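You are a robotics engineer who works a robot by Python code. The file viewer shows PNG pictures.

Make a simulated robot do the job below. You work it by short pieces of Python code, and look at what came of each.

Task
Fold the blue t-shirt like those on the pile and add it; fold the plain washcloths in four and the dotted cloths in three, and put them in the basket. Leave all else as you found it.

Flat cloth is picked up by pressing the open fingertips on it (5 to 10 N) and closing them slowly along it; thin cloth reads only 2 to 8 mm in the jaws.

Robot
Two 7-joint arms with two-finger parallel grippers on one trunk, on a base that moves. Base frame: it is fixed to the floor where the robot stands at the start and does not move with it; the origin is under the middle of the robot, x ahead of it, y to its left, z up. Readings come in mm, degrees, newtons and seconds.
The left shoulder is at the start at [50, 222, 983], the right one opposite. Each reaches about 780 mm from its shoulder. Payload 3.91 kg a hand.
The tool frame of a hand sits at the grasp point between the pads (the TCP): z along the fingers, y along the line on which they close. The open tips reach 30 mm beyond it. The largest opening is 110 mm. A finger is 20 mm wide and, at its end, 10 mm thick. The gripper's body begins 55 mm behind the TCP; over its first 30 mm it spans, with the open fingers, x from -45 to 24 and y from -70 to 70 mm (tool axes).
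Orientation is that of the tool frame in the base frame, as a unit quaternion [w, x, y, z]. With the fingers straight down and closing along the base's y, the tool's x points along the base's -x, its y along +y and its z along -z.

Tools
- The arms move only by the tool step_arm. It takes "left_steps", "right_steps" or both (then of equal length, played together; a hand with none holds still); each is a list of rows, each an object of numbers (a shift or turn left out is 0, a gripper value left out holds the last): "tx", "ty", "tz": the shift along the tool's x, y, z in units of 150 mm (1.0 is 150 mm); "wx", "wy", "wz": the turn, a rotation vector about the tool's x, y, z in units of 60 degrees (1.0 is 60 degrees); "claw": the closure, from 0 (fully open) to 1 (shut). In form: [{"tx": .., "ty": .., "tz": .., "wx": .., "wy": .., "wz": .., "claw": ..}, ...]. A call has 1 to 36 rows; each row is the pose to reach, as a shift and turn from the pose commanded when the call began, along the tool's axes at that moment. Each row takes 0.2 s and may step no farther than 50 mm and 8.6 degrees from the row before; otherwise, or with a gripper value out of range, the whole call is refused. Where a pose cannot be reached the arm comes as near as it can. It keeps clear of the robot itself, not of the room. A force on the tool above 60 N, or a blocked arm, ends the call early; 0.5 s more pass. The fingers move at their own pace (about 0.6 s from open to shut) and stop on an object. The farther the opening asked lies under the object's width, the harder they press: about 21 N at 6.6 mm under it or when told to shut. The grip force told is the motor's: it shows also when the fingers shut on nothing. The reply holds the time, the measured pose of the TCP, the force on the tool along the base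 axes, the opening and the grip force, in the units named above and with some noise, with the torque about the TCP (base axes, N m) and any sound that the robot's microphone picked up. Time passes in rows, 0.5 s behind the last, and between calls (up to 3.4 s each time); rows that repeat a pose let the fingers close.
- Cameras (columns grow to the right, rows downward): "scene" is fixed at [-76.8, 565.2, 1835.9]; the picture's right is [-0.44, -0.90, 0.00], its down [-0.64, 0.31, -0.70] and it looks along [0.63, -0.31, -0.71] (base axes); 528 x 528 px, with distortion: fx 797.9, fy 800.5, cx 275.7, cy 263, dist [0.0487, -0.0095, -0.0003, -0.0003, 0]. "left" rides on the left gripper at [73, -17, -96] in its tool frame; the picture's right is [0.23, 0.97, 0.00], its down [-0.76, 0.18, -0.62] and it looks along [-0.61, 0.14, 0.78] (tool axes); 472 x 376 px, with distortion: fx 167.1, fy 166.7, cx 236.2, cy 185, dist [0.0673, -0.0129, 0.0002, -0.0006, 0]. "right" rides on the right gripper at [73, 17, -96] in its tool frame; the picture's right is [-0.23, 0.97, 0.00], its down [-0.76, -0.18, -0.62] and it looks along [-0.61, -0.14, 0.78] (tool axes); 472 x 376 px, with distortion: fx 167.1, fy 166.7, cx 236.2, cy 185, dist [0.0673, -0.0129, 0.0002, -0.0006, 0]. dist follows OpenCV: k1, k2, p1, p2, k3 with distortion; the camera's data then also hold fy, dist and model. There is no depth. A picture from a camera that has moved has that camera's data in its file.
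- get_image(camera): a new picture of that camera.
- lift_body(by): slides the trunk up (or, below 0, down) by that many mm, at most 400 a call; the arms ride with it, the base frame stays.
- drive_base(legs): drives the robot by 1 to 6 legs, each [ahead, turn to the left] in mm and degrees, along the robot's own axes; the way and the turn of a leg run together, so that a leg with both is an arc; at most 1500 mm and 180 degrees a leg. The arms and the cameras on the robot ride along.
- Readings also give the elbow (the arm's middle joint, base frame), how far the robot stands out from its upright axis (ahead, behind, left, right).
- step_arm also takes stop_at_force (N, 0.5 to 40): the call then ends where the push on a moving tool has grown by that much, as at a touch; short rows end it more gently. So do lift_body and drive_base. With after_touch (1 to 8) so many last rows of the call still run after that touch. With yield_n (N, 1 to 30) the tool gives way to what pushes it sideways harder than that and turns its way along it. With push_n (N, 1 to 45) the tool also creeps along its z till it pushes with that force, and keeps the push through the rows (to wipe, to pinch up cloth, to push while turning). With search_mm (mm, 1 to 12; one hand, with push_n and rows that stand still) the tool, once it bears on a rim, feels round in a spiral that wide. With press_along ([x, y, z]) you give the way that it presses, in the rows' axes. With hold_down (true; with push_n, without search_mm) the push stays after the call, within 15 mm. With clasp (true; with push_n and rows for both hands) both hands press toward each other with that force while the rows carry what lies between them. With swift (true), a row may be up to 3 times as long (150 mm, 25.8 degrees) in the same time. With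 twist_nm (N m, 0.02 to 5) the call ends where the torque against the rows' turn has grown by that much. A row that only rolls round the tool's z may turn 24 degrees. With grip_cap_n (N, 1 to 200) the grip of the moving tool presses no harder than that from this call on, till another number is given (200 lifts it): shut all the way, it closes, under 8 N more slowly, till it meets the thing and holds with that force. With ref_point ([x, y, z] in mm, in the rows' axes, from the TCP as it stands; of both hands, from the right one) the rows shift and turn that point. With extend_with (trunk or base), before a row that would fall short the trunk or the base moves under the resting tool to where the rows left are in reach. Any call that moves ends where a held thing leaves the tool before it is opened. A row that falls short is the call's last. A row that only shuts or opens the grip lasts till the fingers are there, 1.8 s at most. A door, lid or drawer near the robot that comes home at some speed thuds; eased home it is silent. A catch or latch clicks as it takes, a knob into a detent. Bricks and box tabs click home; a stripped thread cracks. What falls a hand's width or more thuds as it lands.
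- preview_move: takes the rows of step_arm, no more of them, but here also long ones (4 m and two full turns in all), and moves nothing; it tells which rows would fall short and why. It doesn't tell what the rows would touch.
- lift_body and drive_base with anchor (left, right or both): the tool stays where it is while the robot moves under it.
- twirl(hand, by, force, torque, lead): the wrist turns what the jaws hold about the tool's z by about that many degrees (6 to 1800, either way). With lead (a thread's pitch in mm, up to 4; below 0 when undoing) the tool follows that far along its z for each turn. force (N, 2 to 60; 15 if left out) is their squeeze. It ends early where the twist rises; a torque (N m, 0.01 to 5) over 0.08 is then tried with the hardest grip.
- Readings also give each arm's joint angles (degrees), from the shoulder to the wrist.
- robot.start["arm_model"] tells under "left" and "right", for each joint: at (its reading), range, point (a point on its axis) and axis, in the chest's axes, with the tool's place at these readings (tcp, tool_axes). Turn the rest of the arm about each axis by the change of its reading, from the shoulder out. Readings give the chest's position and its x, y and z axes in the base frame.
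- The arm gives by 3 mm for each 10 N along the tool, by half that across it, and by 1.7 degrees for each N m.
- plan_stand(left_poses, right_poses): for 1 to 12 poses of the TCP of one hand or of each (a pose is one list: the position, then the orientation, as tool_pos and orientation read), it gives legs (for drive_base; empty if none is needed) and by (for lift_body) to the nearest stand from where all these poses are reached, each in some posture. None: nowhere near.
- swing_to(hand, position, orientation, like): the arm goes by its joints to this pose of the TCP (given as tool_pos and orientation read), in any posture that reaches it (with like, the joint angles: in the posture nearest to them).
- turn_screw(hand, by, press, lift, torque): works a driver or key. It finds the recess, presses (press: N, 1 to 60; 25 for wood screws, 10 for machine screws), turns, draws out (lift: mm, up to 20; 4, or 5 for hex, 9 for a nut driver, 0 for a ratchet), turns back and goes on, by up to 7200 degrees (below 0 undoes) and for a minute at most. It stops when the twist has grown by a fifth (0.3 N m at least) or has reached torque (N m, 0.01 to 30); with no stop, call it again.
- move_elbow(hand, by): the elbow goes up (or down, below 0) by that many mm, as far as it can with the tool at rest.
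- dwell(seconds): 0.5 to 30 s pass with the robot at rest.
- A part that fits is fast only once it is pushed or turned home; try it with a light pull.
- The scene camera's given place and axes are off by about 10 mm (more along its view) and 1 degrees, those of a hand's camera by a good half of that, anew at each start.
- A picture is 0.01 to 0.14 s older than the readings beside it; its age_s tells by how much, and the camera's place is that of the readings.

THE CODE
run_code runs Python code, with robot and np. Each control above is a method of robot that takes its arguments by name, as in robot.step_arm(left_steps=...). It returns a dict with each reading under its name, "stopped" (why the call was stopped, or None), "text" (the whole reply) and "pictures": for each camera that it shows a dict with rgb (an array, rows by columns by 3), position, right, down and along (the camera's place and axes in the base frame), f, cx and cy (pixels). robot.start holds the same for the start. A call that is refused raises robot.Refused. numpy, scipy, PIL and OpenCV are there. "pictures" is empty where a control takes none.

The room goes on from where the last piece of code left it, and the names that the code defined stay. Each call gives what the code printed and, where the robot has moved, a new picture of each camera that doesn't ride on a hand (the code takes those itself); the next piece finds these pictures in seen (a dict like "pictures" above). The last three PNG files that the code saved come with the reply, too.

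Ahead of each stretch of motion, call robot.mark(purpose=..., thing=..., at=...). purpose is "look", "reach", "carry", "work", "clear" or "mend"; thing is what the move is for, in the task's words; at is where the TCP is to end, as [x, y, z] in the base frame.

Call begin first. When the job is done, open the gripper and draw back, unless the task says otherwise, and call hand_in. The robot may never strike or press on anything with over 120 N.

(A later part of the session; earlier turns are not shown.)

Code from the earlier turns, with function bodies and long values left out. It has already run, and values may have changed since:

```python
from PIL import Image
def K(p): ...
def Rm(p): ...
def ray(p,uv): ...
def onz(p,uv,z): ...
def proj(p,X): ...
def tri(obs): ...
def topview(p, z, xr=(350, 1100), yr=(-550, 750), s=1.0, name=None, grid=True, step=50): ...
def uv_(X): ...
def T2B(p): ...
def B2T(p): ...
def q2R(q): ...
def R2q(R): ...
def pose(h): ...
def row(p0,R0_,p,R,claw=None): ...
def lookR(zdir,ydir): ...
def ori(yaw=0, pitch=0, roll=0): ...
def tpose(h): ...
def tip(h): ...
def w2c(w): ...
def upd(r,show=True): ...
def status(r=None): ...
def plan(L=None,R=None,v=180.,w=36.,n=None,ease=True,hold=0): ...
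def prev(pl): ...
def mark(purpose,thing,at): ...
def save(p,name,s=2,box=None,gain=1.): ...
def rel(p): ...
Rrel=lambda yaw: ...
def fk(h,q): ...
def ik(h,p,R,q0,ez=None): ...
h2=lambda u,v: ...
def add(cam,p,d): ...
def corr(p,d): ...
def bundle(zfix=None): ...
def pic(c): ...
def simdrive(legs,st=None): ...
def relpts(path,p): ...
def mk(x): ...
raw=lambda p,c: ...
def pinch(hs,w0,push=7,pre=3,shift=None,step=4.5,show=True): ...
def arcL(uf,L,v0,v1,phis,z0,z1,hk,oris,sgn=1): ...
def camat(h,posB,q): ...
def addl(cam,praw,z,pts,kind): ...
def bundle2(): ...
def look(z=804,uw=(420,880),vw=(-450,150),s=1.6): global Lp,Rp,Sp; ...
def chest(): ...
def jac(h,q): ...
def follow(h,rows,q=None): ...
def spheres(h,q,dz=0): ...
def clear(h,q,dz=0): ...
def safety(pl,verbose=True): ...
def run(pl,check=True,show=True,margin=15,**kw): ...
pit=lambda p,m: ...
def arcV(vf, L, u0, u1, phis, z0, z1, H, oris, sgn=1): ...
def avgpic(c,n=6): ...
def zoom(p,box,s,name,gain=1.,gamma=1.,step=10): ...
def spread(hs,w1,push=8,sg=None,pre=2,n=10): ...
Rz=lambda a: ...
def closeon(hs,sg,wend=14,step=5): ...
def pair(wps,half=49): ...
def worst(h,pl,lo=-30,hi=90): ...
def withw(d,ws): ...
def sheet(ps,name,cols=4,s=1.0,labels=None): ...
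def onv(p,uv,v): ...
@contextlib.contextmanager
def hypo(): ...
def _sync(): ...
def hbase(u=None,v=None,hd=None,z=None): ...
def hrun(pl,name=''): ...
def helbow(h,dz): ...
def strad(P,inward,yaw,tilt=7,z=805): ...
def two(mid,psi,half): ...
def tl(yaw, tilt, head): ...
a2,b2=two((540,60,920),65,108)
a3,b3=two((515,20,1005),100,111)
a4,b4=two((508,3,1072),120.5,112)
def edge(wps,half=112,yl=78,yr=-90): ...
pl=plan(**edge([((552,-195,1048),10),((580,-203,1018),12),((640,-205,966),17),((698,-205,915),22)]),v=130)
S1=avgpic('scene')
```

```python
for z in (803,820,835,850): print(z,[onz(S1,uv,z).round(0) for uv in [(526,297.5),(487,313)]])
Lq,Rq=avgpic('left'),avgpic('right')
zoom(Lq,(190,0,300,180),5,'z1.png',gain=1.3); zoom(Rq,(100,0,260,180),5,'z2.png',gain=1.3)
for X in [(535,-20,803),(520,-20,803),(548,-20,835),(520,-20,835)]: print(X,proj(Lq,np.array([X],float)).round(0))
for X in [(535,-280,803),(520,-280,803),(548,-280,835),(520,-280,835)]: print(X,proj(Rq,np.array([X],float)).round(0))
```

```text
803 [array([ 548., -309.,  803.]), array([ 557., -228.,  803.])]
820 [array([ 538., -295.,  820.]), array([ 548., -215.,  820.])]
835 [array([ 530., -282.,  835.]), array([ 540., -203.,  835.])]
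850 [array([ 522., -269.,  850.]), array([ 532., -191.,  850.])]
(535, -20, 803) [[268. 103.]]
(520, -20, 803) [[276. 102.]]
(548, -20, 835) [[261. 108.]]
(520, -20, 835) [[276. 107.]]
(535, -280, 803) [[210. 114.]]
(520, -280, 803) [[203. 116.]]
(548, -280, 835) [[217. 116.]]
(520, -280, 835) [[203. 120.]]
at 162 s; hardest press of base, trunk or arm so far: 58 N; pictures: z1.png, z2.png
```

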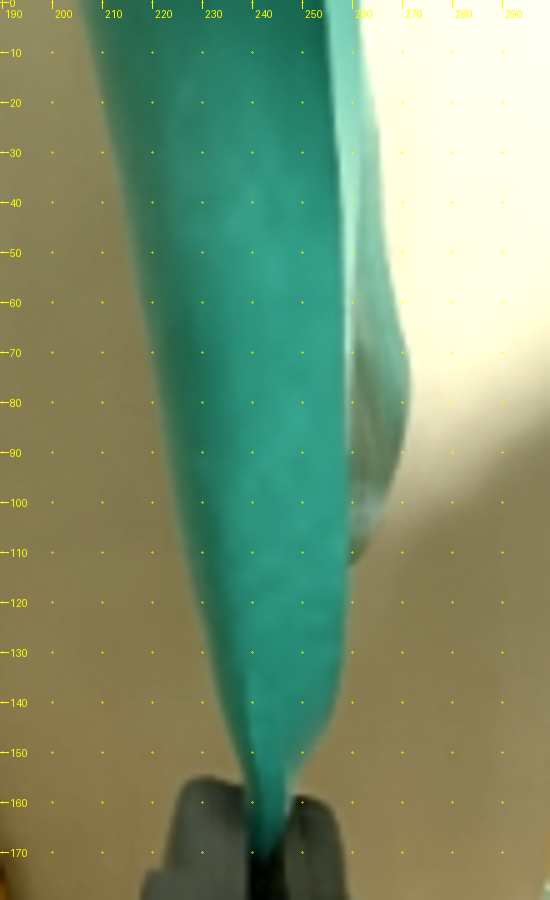

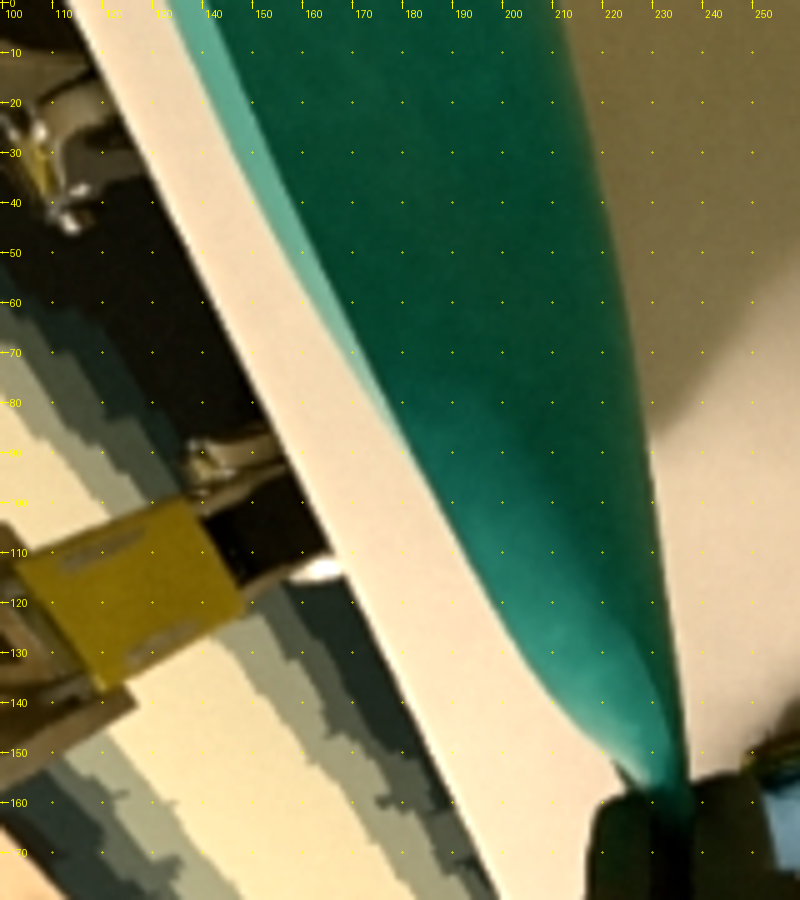

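```python
pl=plan(**edge([((556,-192,1046),10),((584,-203,1016),12),((640,-205,966),17),((696,-205,915),22)],yl=66,half=112.5),v=130)
run(pl)
look(804,(480,780),(-380,-30),2.6)
```

```text
left end elbow [ 565.  189. 1162.] q [  97.   27. -100.  112.   71.  -80.  154.] ['shelf:fore 30 (row 11)', 'basketfront:fore 48 (row 11)']
  right end elbow [ 507. -586. 1127.] q [  88.   50.  -91.  121. -113.   82.  -16.] []
left tip [696.3 -92.8 915.2] z [ 0.37  0.   -0.93] y [-0.85  0.4  -0.34] F [0.0, -0.2, 1.4] w 4.2 g 21.1 elb [ 565.  188. 1163.] q [97.4, 26.6, -100.3, 112.0, 71.5, -79.6, 153.9]
right tip [ 695.8 -317.3  915. ] z [ 0.37 -0.   -0.93] y [0.93 0.   0.37] F [0.1, 1.5, 0.6] w 4.2 g 20.5 elb [ 508. -585. 1125.] q [88.5, 49.3, -90.6, 121.2, -112.8, 82.7, -16.2]
t 164.2 base [ 246. -156.] 0.6 chest [ 245. -152. 1131.]
{"left joints allow a turn about the tool's z of": [330.0, -20.0], "right joints allow a turn about the tool's z of": [210.0, -160.0], 'hardest press of base, trunk or arm so far': '58 N'}
at 164 s; hardest press of base, trunk or arm so far: 58 N; pictures: scene, hands.png, tops.png
```

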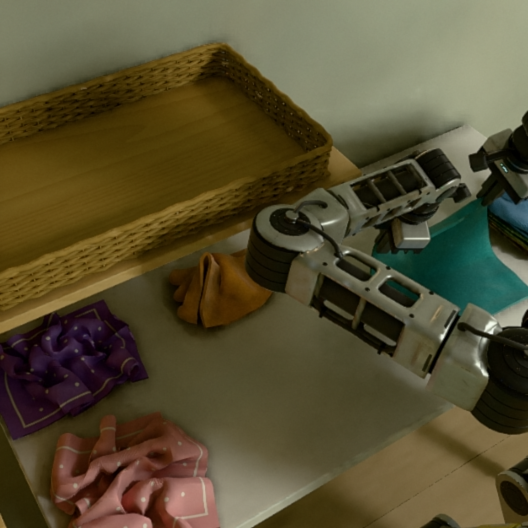

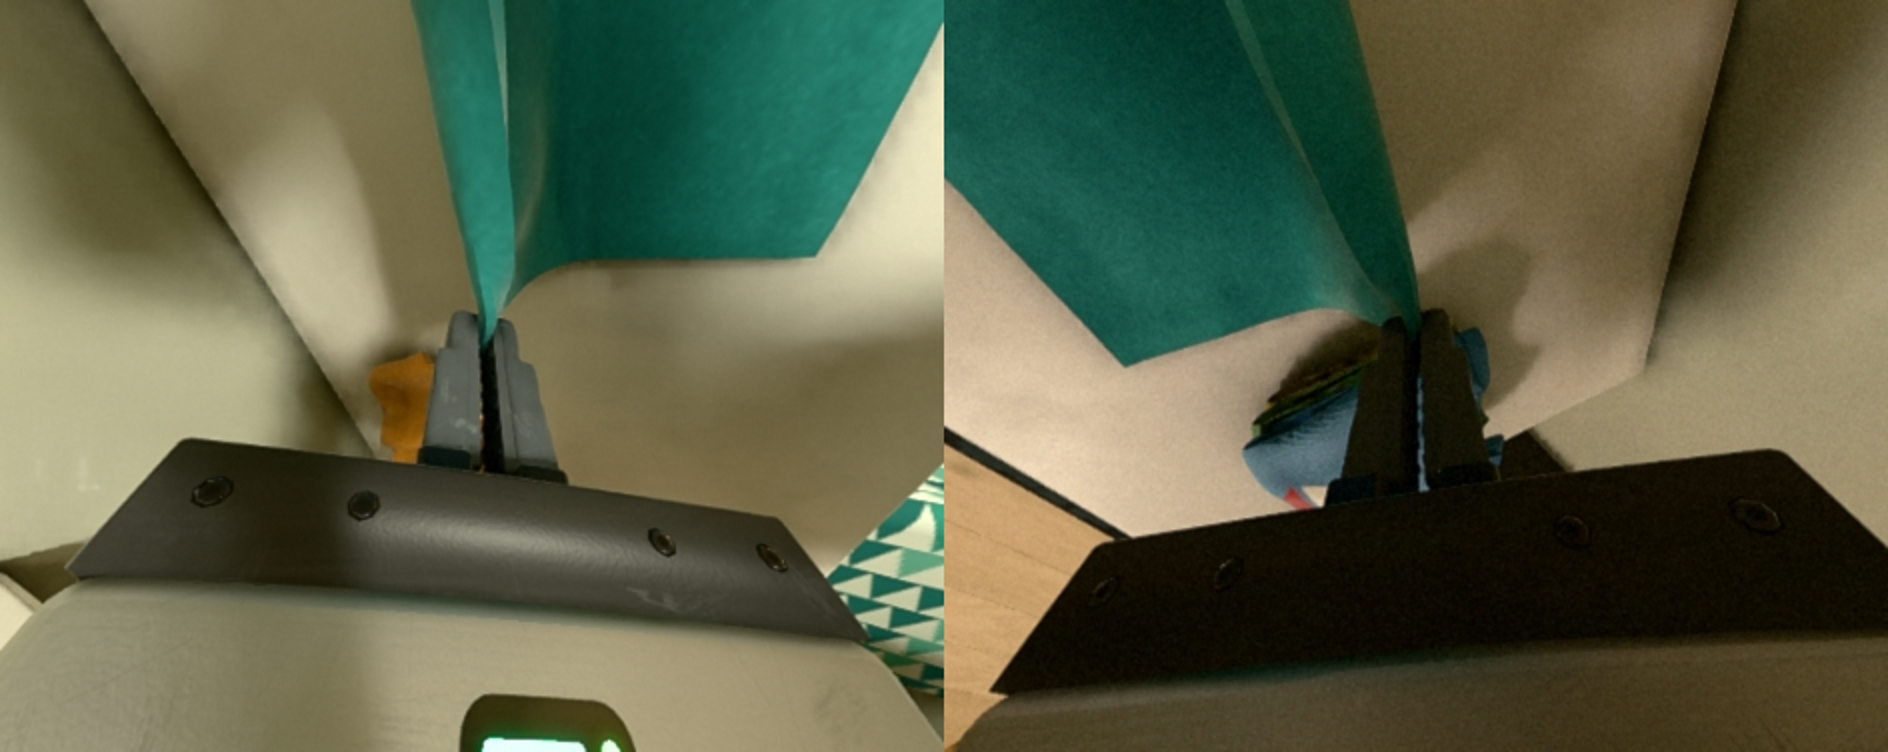

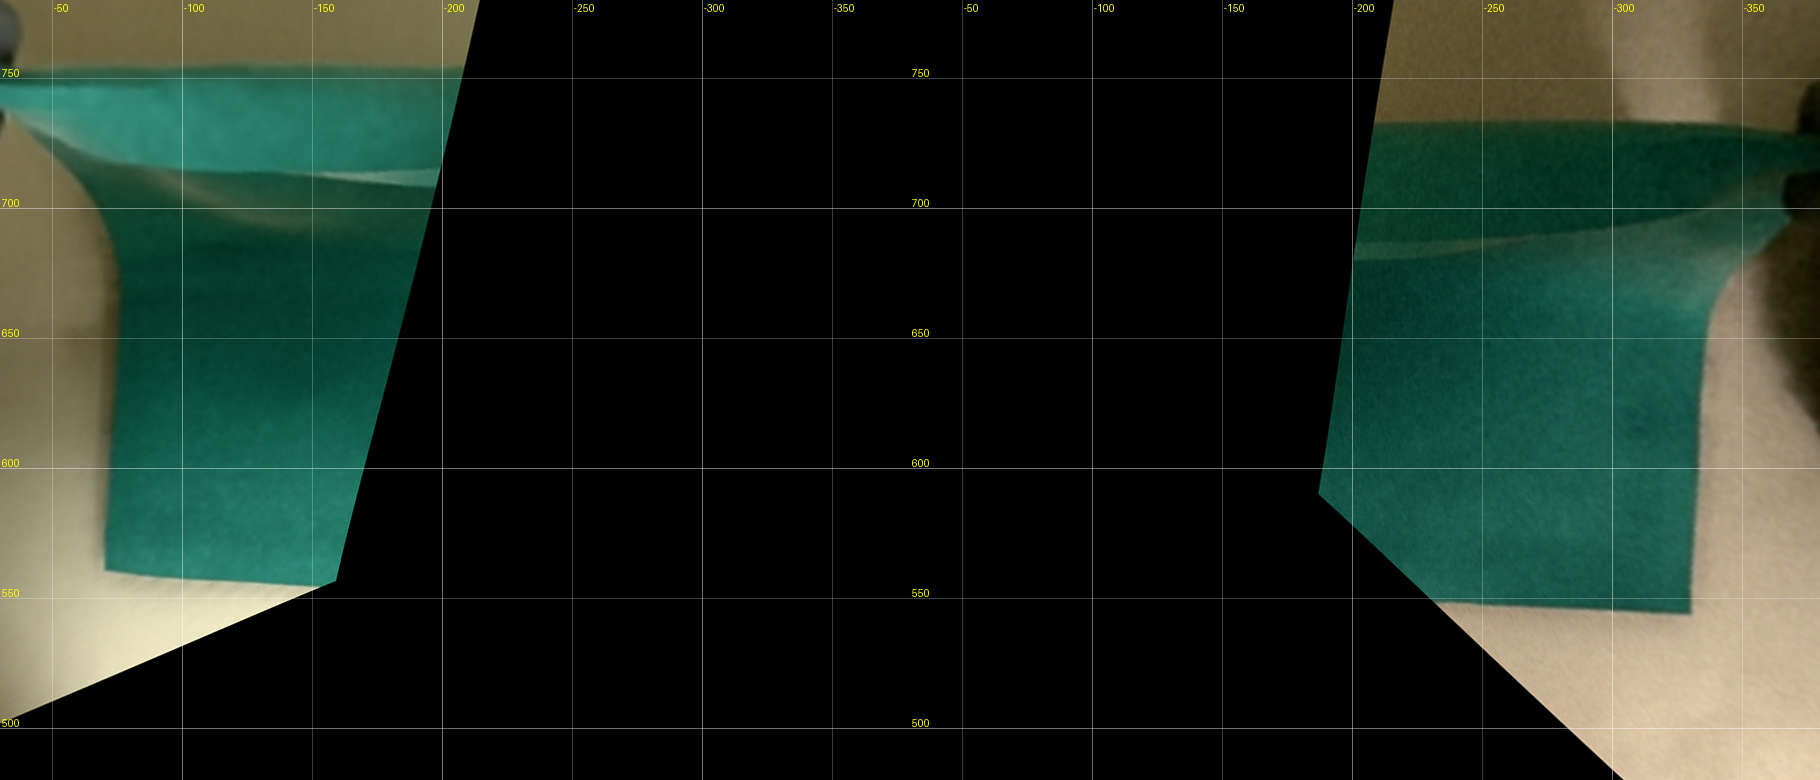

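```python
def edge(wps,half=112,yl=-24,yr=-180):
    L=[];R=[]
    for m,psi,pit in wps:
        a,b=two(m,psi,half); L.append((a,tl(psi+yl,pit,psi-90))); R.append((b,tl(psi+yr,pit,psi-90)))
    return dict(L=L,R=R)
pl=plan(**edge([((662,-205,902),88.5,18),((622,-204,872),87,12),((594,-203,838),86.4,5),((582,-202,814),86.4,0)],half=113,yl=-14),v=130)
mark('work','teal washcloth',[582,-202,844])
run(pl)
look(806,(500,740),(-380,-30),2.6)
```

```text
left end elbow [ 565.  190. 1102.] q [  85.   27. -104.  115.   79.  -77.  161.] ['shelf:fore 33 (row 1)', 'basketfront:fore 50 (row 1)']
  right end elbow [ 498. -589. 1083.] q [  77.   50.  -97.  126. -107.   81.   -8.] []
left tip [589.  -89.  813.4] z [ 0.  0. -1.] y [-0.95  0.3   0.  ] F [1.7, 1.3, 1.7] w 4.1 g 21.0 elb [ 564.  191. 1101.] q [84.4, 27.1, -104.0, 114.6, 78.3, -77.1, 161.5]
right tip [ 574.7 -314.2  812.9] z [ 0.  0. -1.] y [ 1.   -0.07  0.  ] F [0.5, 1.6, 2.1] w 4.1 g 21.2 elb [ 498. -589. 1083.] q [76.8, 50.3, -97.3, 126.2, -107.5, 81.0, -7.9]
t 166.4 base [ 246. -156.] 0.6 chest [ 245. -152. 1133.]
{"left joints allow a turn about the tool's z of": [330.0, -10.0], "right joints allow a turn about the tool's z of": [180.0, -170.0], 'hardest press of base, trunk or arm so far': '58 N'}
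at 166 s; hardest press of base, trunk or arm so far: 58 N; pictures: scene, hands.png, tops.png
```

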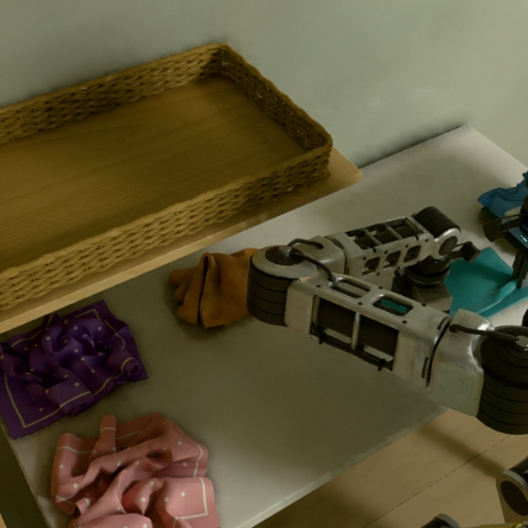

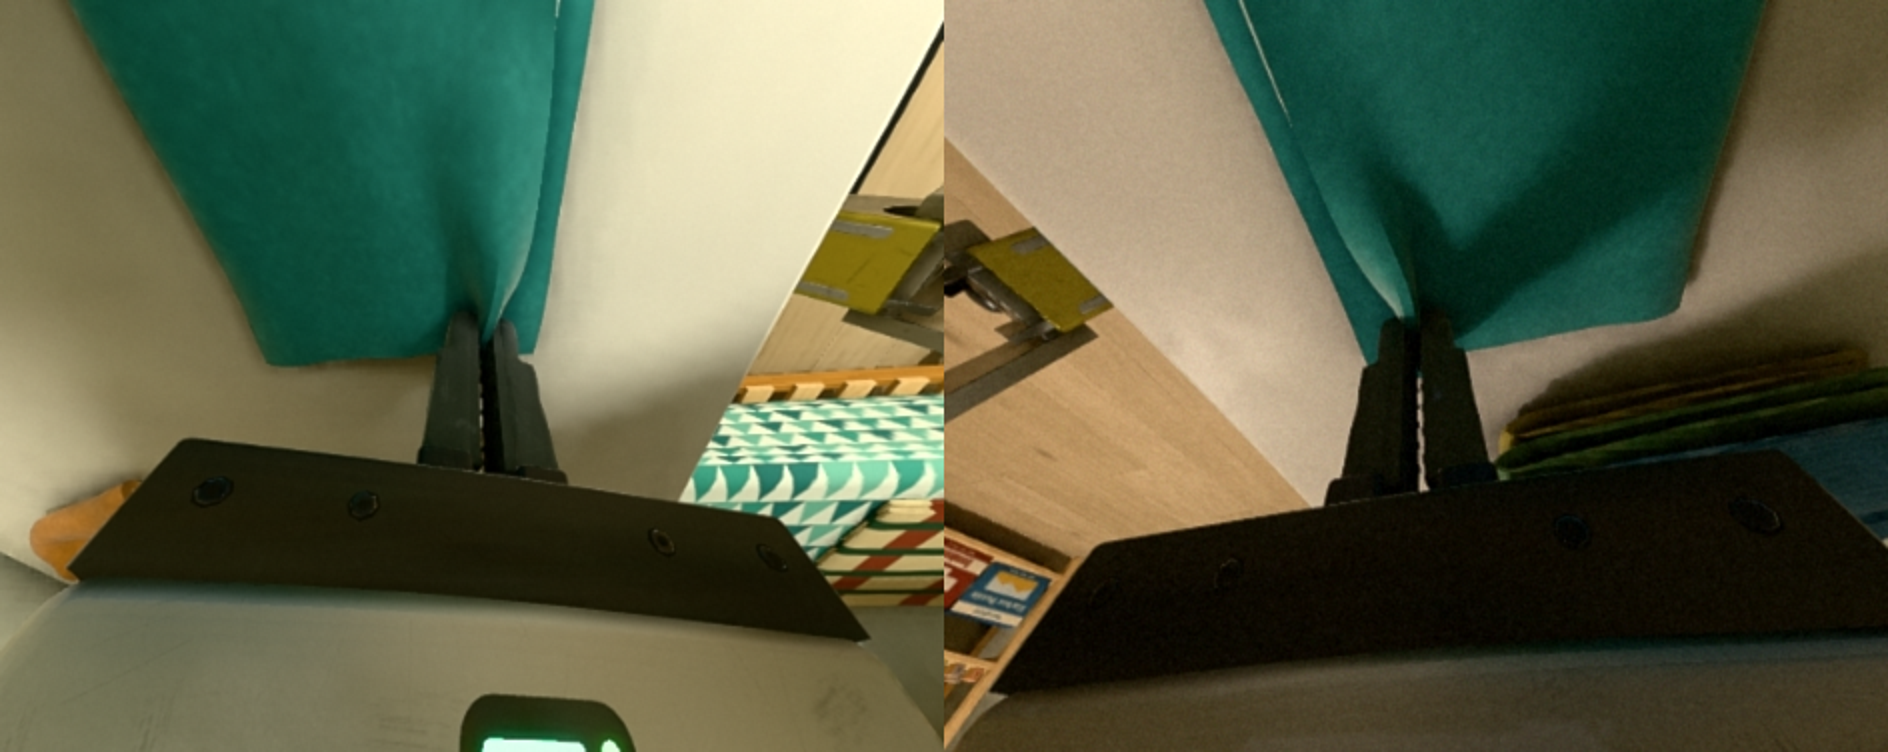

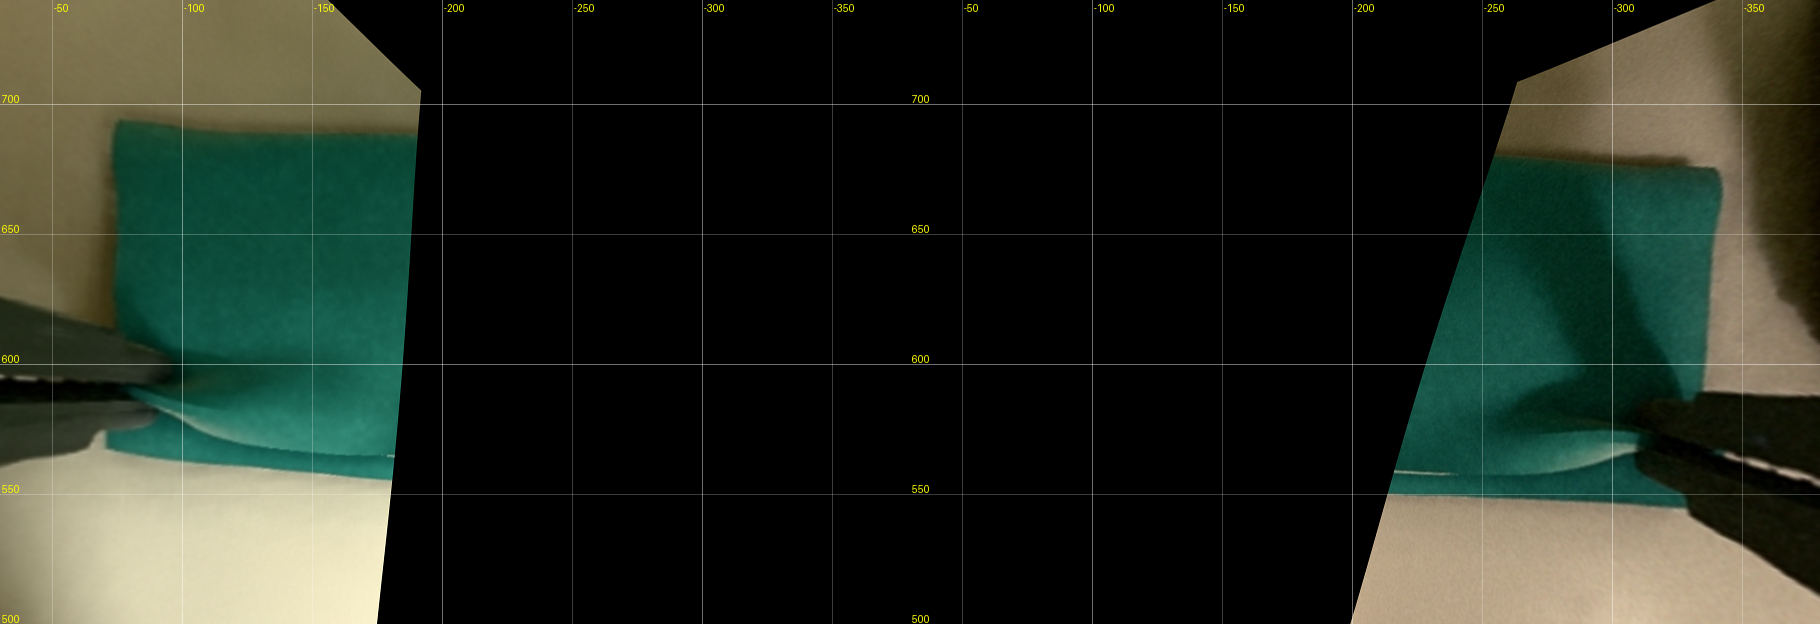

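```python
yl=tpose('left')[1].apply([0,1,0]);yr=-tpose('right')[1].apply([0,1,0])
a=np.array([584.5,-88.5,807.5]);b=np.array([570,-314,807.5])
pl=plan(L=[(a,None,None),(a+yl*2,None,8),(a+yl*16,None,36)],R=[(b,None,None),(b+yr*2,None,8),(b+yr*16,None,36)],v=30)
mark('clear','teal washcloth',[570,-202,838])
run(pl)
look(806,(500,740),(-380,-30),2.6)
```

```text
left end elbow [ 561.  196. 1097.] q [  84.   28. -105.  119.   76.  -77.  165.] ['shelf:elbow 42 (row 1)', 'basketfront:elbow 56 (row 1)']
  right end elbow [ 494. -592. 1079.] q [  75.   51.  -98.  130. -110.   81.   -4.] []
left tip [569.8 -83.5 808.2] z [ 0.01 -0.   -1.  ] y [-0.95  0.3  -0.01] F [3.2, 2.0, -0.1] w 36.0 g 0.5 elb [ 561.  197. 1097.] q [83.5, 28.5, -105.0, 119.1, 75.5, -77.1, 165.0]
right tip [ 554.6 -313.   807.8] z [ 0.01  0.   -1.  ] y [ 1.   -0.07  0.01] F [2.1, 1.4, 1.7] w 36.1 g 0.5 elb [ 494. -592. 1078.] q [75.3, 51.1, -98.2, 130.1, -110.4, 81.0, -4.5]
t 167.6 base [ 246. -156.] 0.6 chest [ 245. -152. 1133.]
{"left joints allow a turn about the tool's z of": [340.0, -10.0], "right joints allow a turn about the tool's z of": [180.0, -170.0], 'hardest press of base, trunk or arm so far': '58 N'}
at 168 s; hardest press of base, trunk or arm so far: 58 N; pictures: scene, hands.png, tops.png
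```

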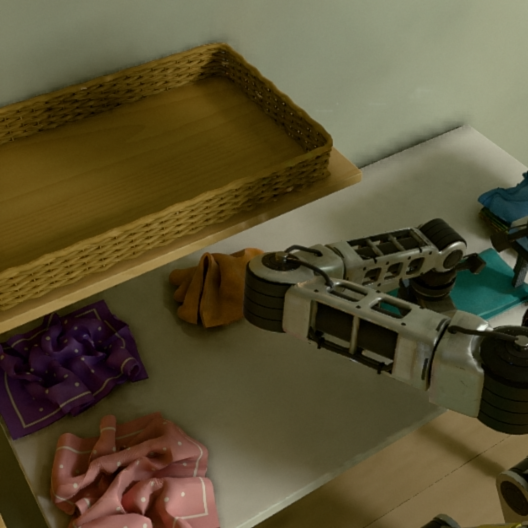

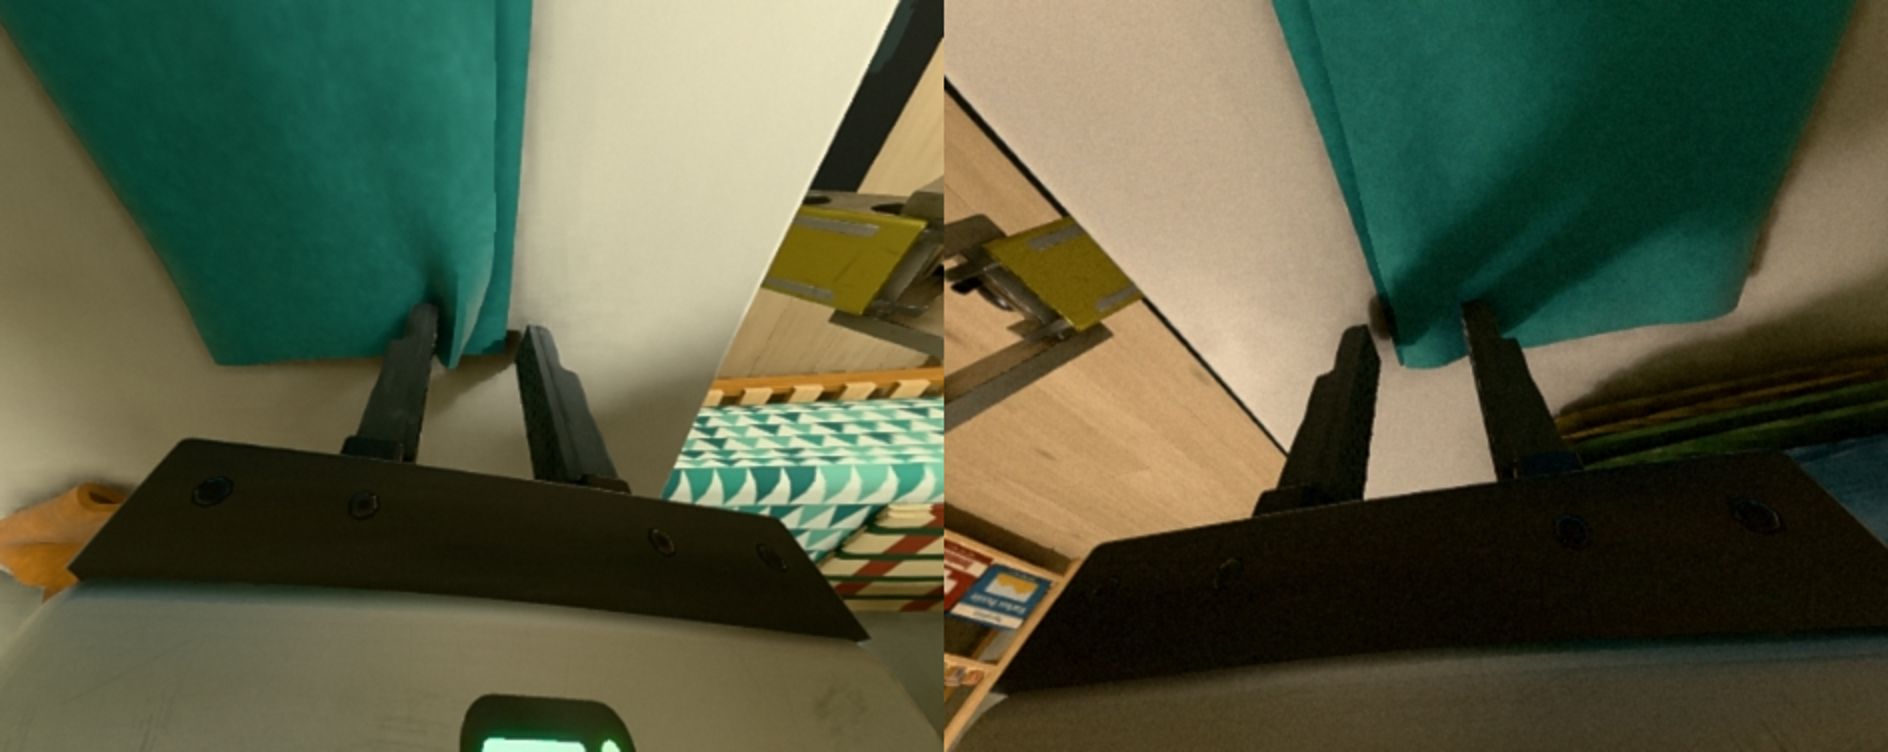

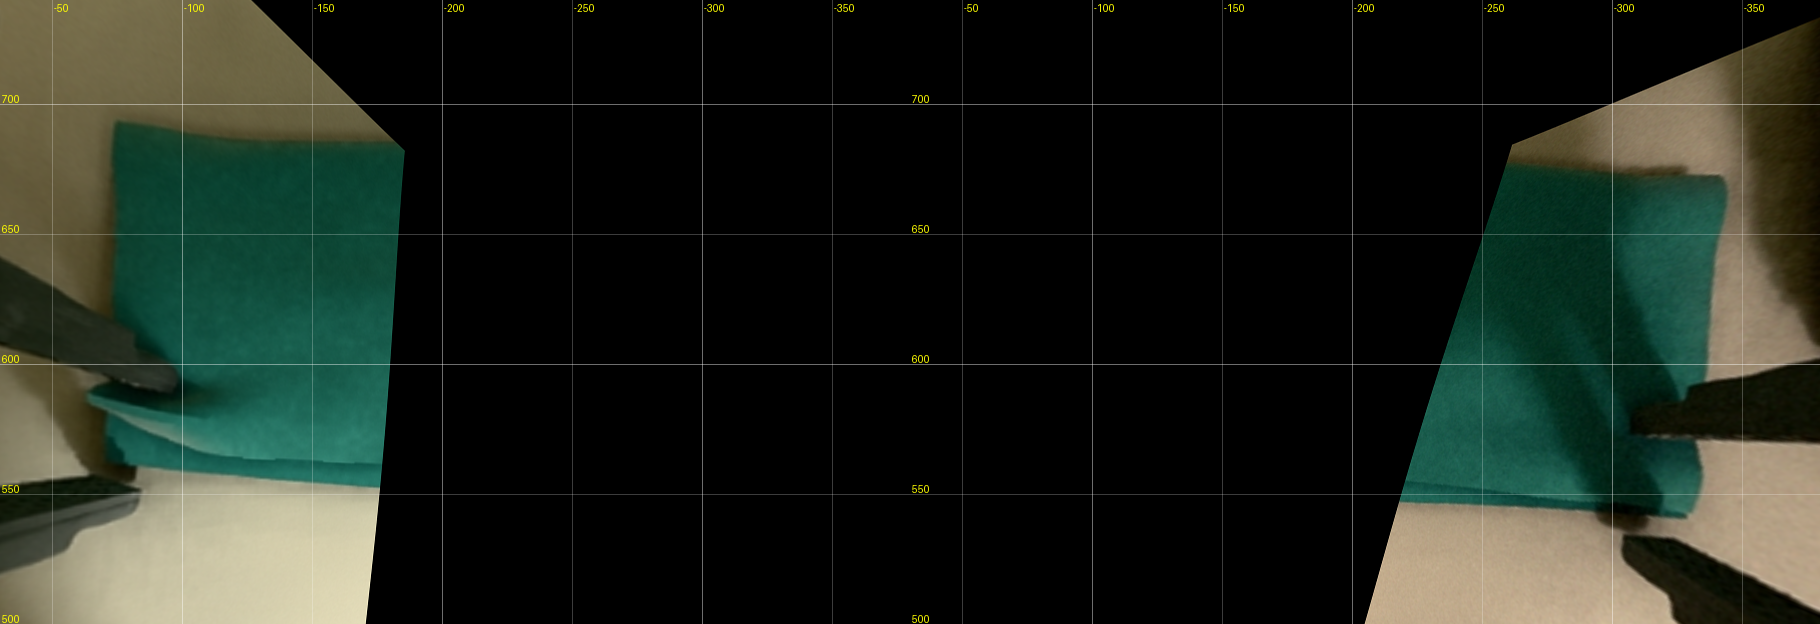

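```python
S2=avgpic('scene')
zoom(S2,(150,30,380,220),4.6,'z1.png',gain=1.7,gamma=.85)
a=np.vstack([np.array(topview(S2,z,(640,1040),(-60,620),1.6)) for z in (1124,1185)]); Image.fromarray((np.clip(a/255*1.6,0,1)**.85*255).astype(np.uint8)).save('z2.png')
```

```text
at 168 s; hardest press of base, trunk or arm so far: 58 N; pictures: z1.png, z2.png
```

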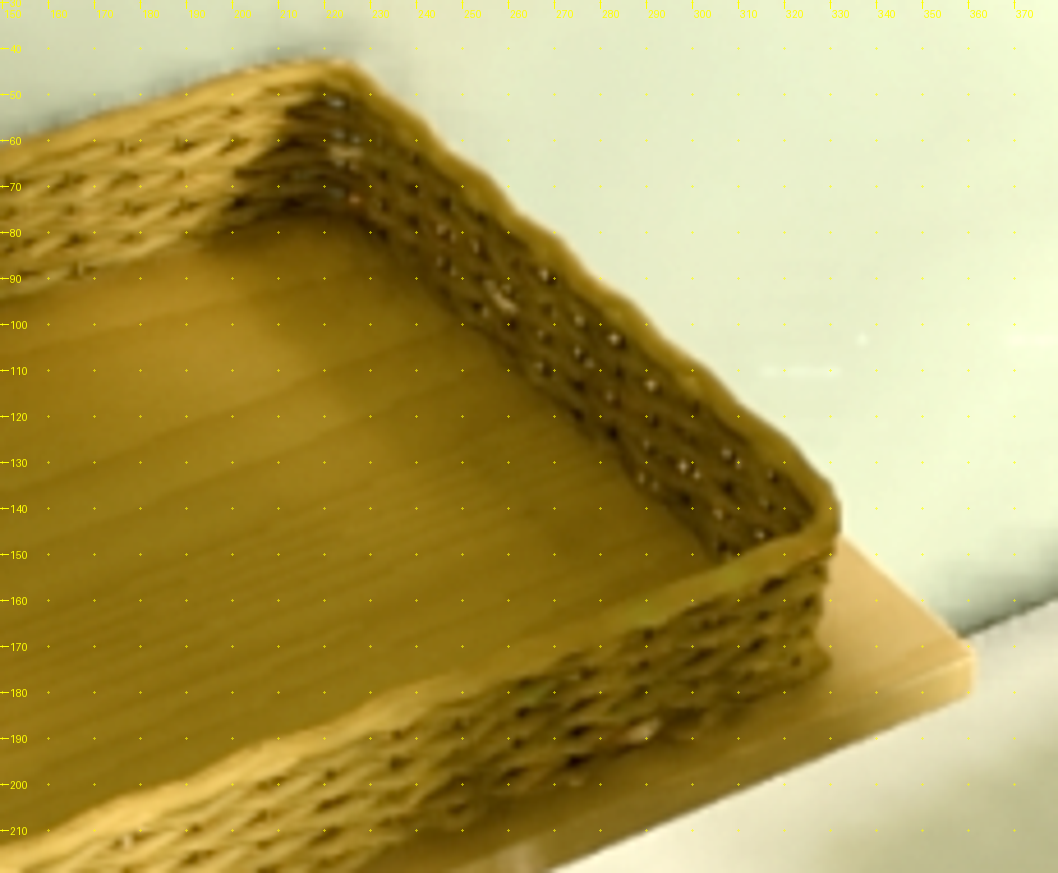

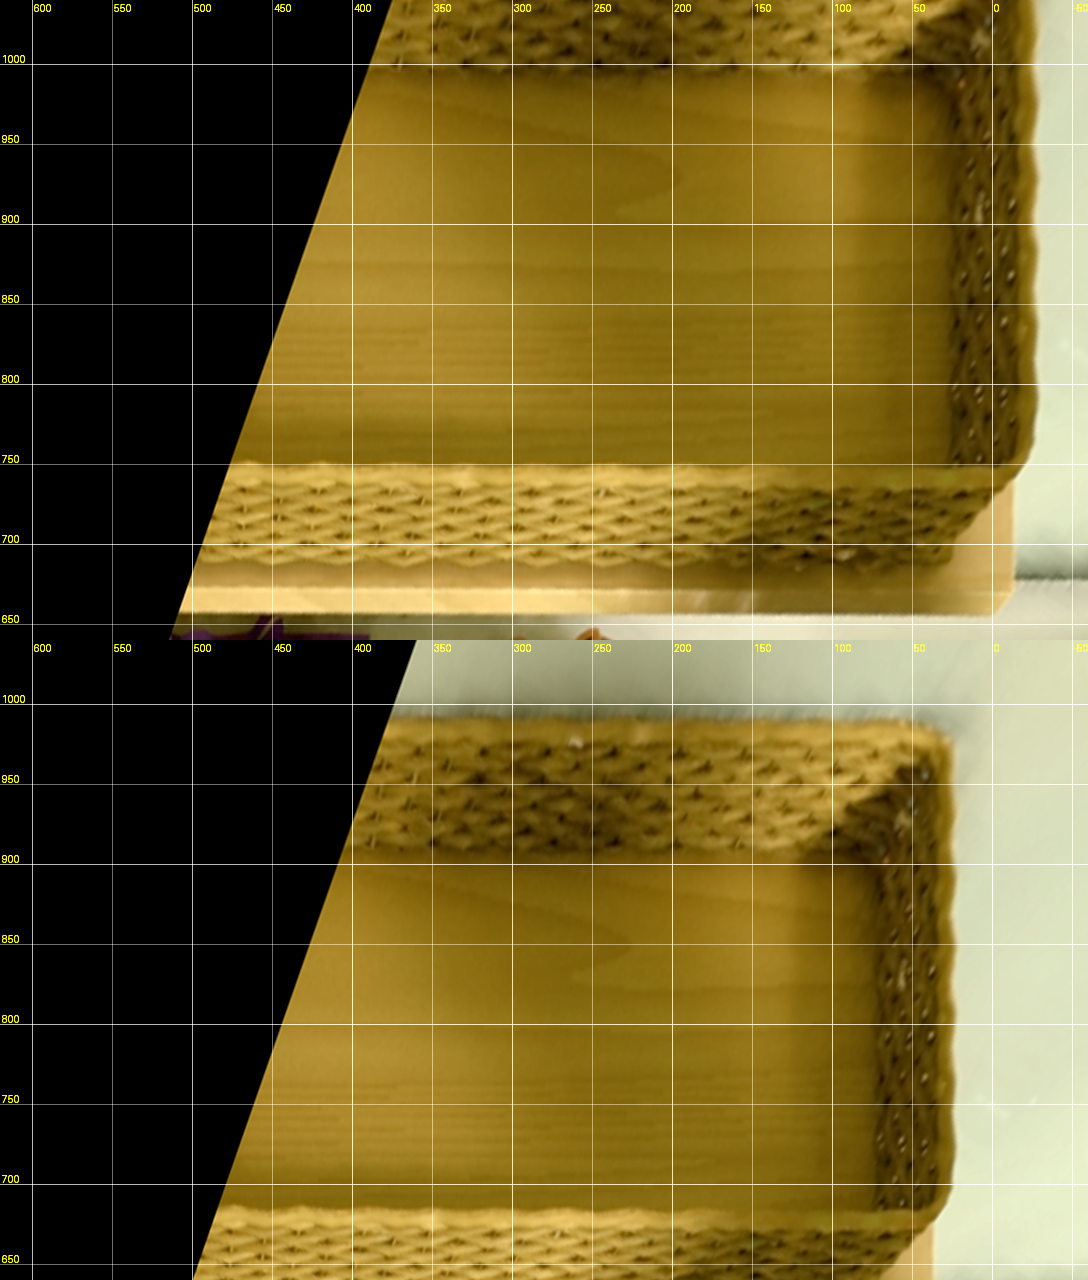

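```python
a=tip('left');b=tip('right')
pl=plan(L=[(a+yl*3+[0,0,7],None,36),(a+yl*18+[0,0,6],None,36),(a+yl*32+[0,0,6],None,36),([542,-100,850],ori(60),44)],
        R=[(b+[0,0,12],None,36),(b+[4,0,25],ori(-90),38),(b+[12,3,38],ori(-84),42),([600,-300,862],ori(-70),48)],v=70)
run(pl)
look(806,(500,740),(-380,-30),2.6)
```

```text
left end elbow [ 569.  183. 1120.] q [  88.   26. -102.  125.   82.  -81.  159.] ['shelf:elbow 37 (row 8)', 'basketfront:elbow 49 (row 8)']
  right end elbow [ 516. -575. 1108.] q [ 84.  47. -94. 123. -98.  85. -33.] []
left tip [541.7 -99.8 849.4] z [ 0.  0. -1.] y [-0.86  0.5   0.  ] F [1.5, 3.1, 0.3] w 43.8 g 0.0 elb [ 570.  182. 1120.] q [88.1, 25.3, -102.0, 124.4, 81.4, -80.7, 159.2]
right tip [ 600.5 -299.9  862.1] z [-0.01 -0.   -1.  ] y [ 0.94  0.34 -0.01] F [-1.6, 0.8, -0.2] w 49.0 g 0.0 elb [ 516. -574. 1106.] q [83.0, 46.5, -92.9, 122.2, -98.0, 85.9, -33.4]
t 169.8 base [ 246. -156.] 0.6 chest [ 245. -152. 1133.]
{"left joints allow a turn about the tool's z of": [330.0, -10.0], "right joints allow a turn about the tool's z of": [210.0, -140.0], 'hardest press of base, trunk or arm so far': '58 N'}
at 170 s; hardest press of base, trunk or arm so far: 58 N; pictures: scene, hands.png, tops.png
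```

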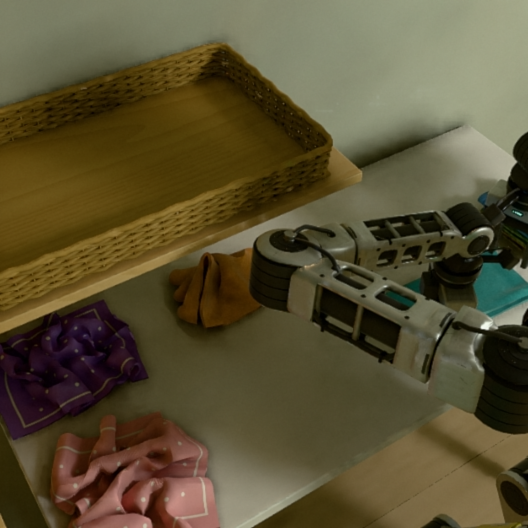

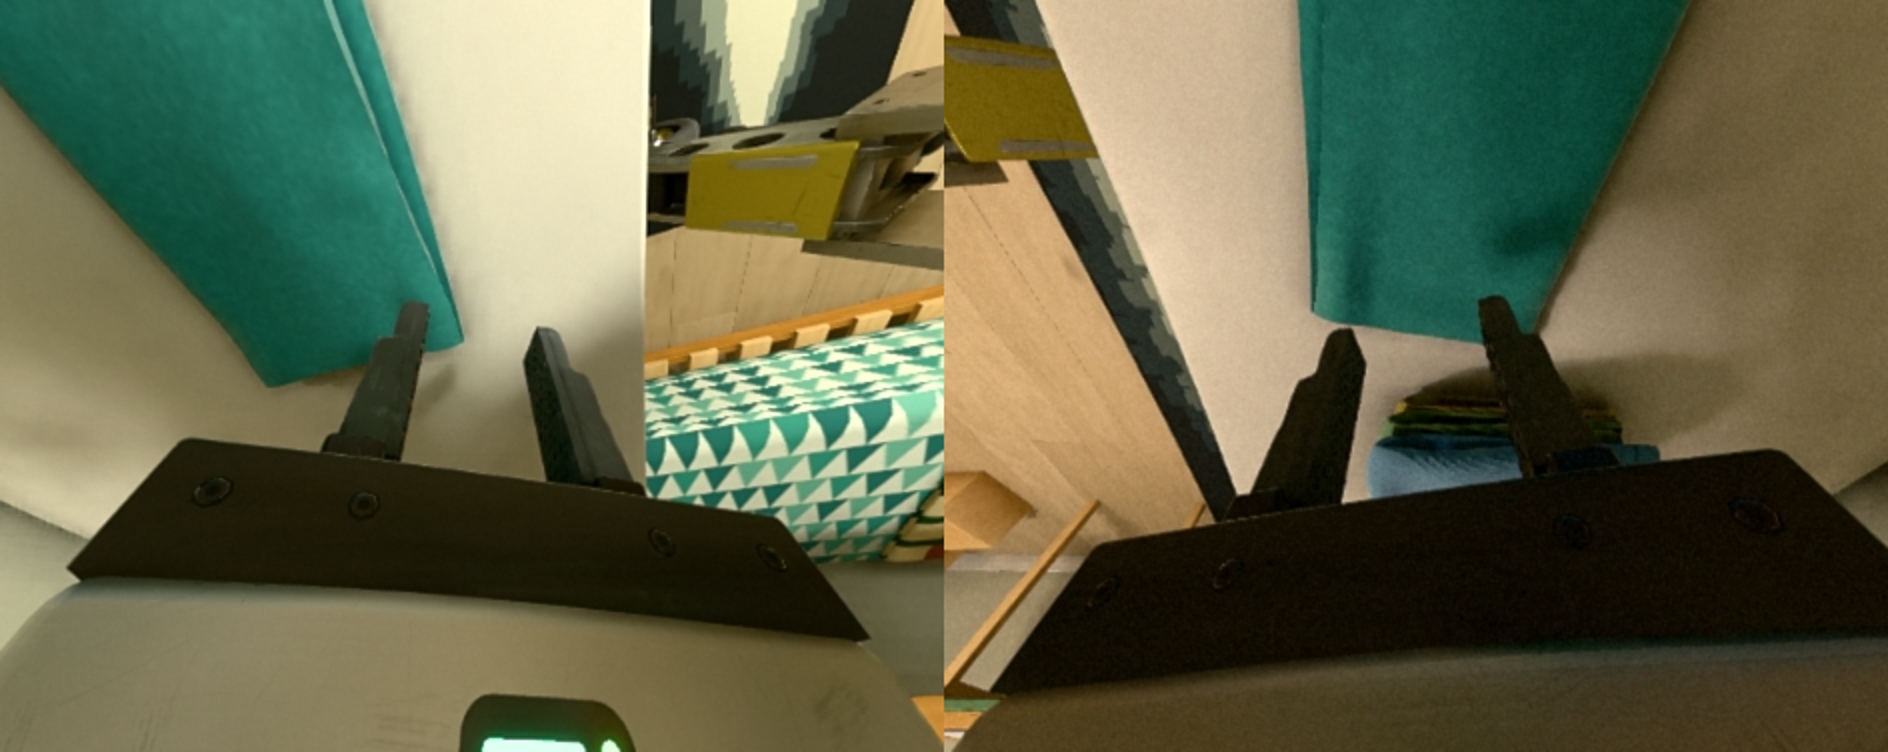

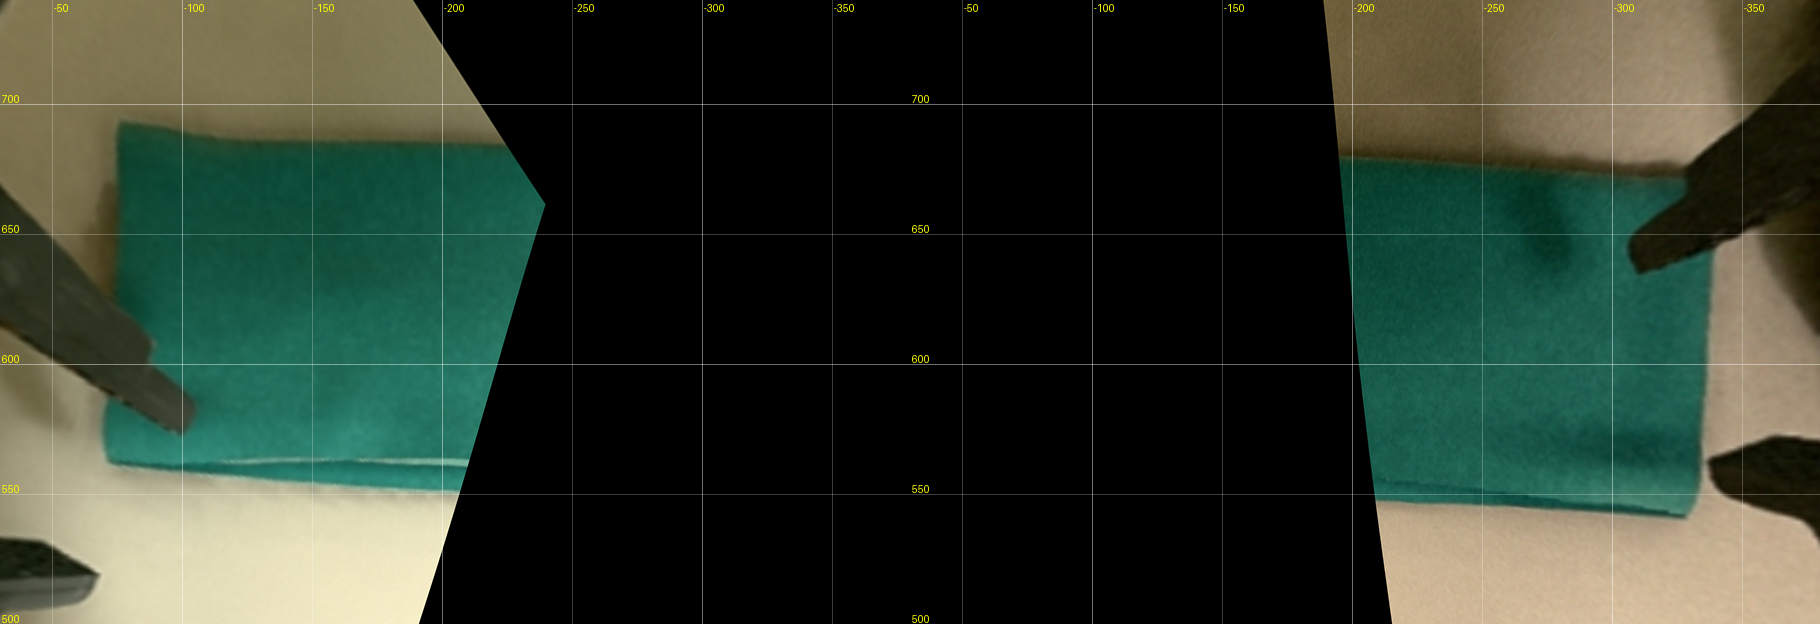

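```python
status()
def vpair(mid,psi,half=47,tL=15,tR=15,lean=0):
    """hands on a line; psi = heading from left hand to right hand; lean>0: fingers point toward psi+90"""
    b=Rz(psi).apply([1,0,0]);m=np.array(mid,float)
    return (m-b*half,Rz(psi)*ori(0,tL,lean)),(m+b*half,Rz(psi)*ori(0,-tR,lean))
def vplan(wps,ws=None,**kw):
    L=[];R=[]
    for i,w in enumerate(wps):
        a,b=vpair(*w); o=None if ws is None else ws[i]; L.append((*a,o));R.append((*b,o))
    return dict(L=L,R=R)
d=vplan([((619,-204.5,838),-4),((619,-204.5,810),-4)],[56,56])
d['L'].insert(0,([548,-160,852],ori(25,8,0),52)); d['R'].insert(0,([655,-262,858],ori(-35,-6,0),52))
pl=plan(**d,v=170,w=40); safety(pl); prev(pl)
```

```text
left tip [541.7 -99.8 849.4] z [ 0.  0. -1.] y [-0.86  0.5   0.  ] F [1.5, 3.1, 0.3] w 43.8 g 0.0 elb [ 570.  182. 1120.] q [88.1, 25.3, -102.0, 124.4, 81.4, -80.7, 159.2]
right tip [ 600.5 -299.9  862.1] z [-0.01 -0.   -1.  ] y [ 0.94  0.34 -0.01] F [-1.6, 0.8, -0.2] w 49.0 g 0.0 elb [ 516. -574. 1106.] q [83.0, 46.5, -92.9, 122.2, -98.0, 85.9, -33.4]
t 169.8 base [ 246. -156.] 0.6 chest [ 245. -152. 1133.]
  left end elbow [ 591.   63. 1122.] q [  89.    2. -111.  111.   66.  -75.  111.] ['shelf:elbow 15 (row 11)', 'basketfront:elbow 27 (row 9)']
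  right end elbow [ 577. -456. 1071.] q [  78.   20.  -93.   82.  -87.   87. -114.] []
rows 11 | every row is in reach
at 170 s; hardest press of base, trunk or arm so far: 58 N; pictures: scene
```

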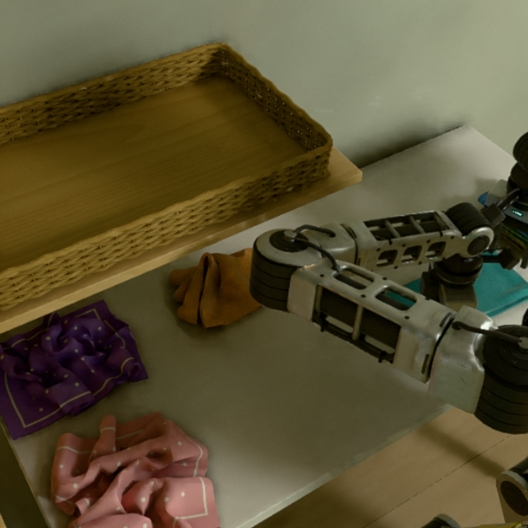

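```python
mark('reach','teal washcloth',[619,-204,838])
run(pl,margin=10)
look(0)
```

```text
left end elbow [ 591.   63. 1122.] q [  89.    2. -111.  111.   66.  -75.  111.] ['shelf:elbow 15 (row 11)', 'basketfront:elbow 27 (row 9)']
  right end elbow [ 577. -456. 1071.] q [  78.   20.  -93.   82.  -87.   87. -114.] []
left tip [ 572.6 -201.1  810.4] z [ 0.25 -0.02 -0.97] y [ 0.07  1.   -0.01] F [0.5, 1.5, 2.0] w 55.8 g 0.1 elb [ 591.   64. 1122.] q [89.2, 2.0, -111.3, 110.9, 66.6, -74.9, 110.6]
right tip [ 665.6 -207.6  810.2] z [-0.26  0.02 -0.97] y [ 0.07  1.   -0.  ] F [1.2, 1.1, 0.9] w 55.0 g 0.0 elb [ 577. -456. 1071.] q [77.7, 20.1, -93.3, 81.7, -86.7, 87.1, -114.3]
t 172.4 base [ 246. -156.] 0.6 chest [ 245. -152. 1134.]
{"left joints allow a turn about the tool's z of": [290.0, -100.0], "right joints allow a turn about the tool's z of": [290.0, -50.0], 'hardest press of base, trunk or arm so far': '58 N'}
at 172 s; hardest press of base, trunk or arm so far: 58 N; pictures: scene, hands.png
```

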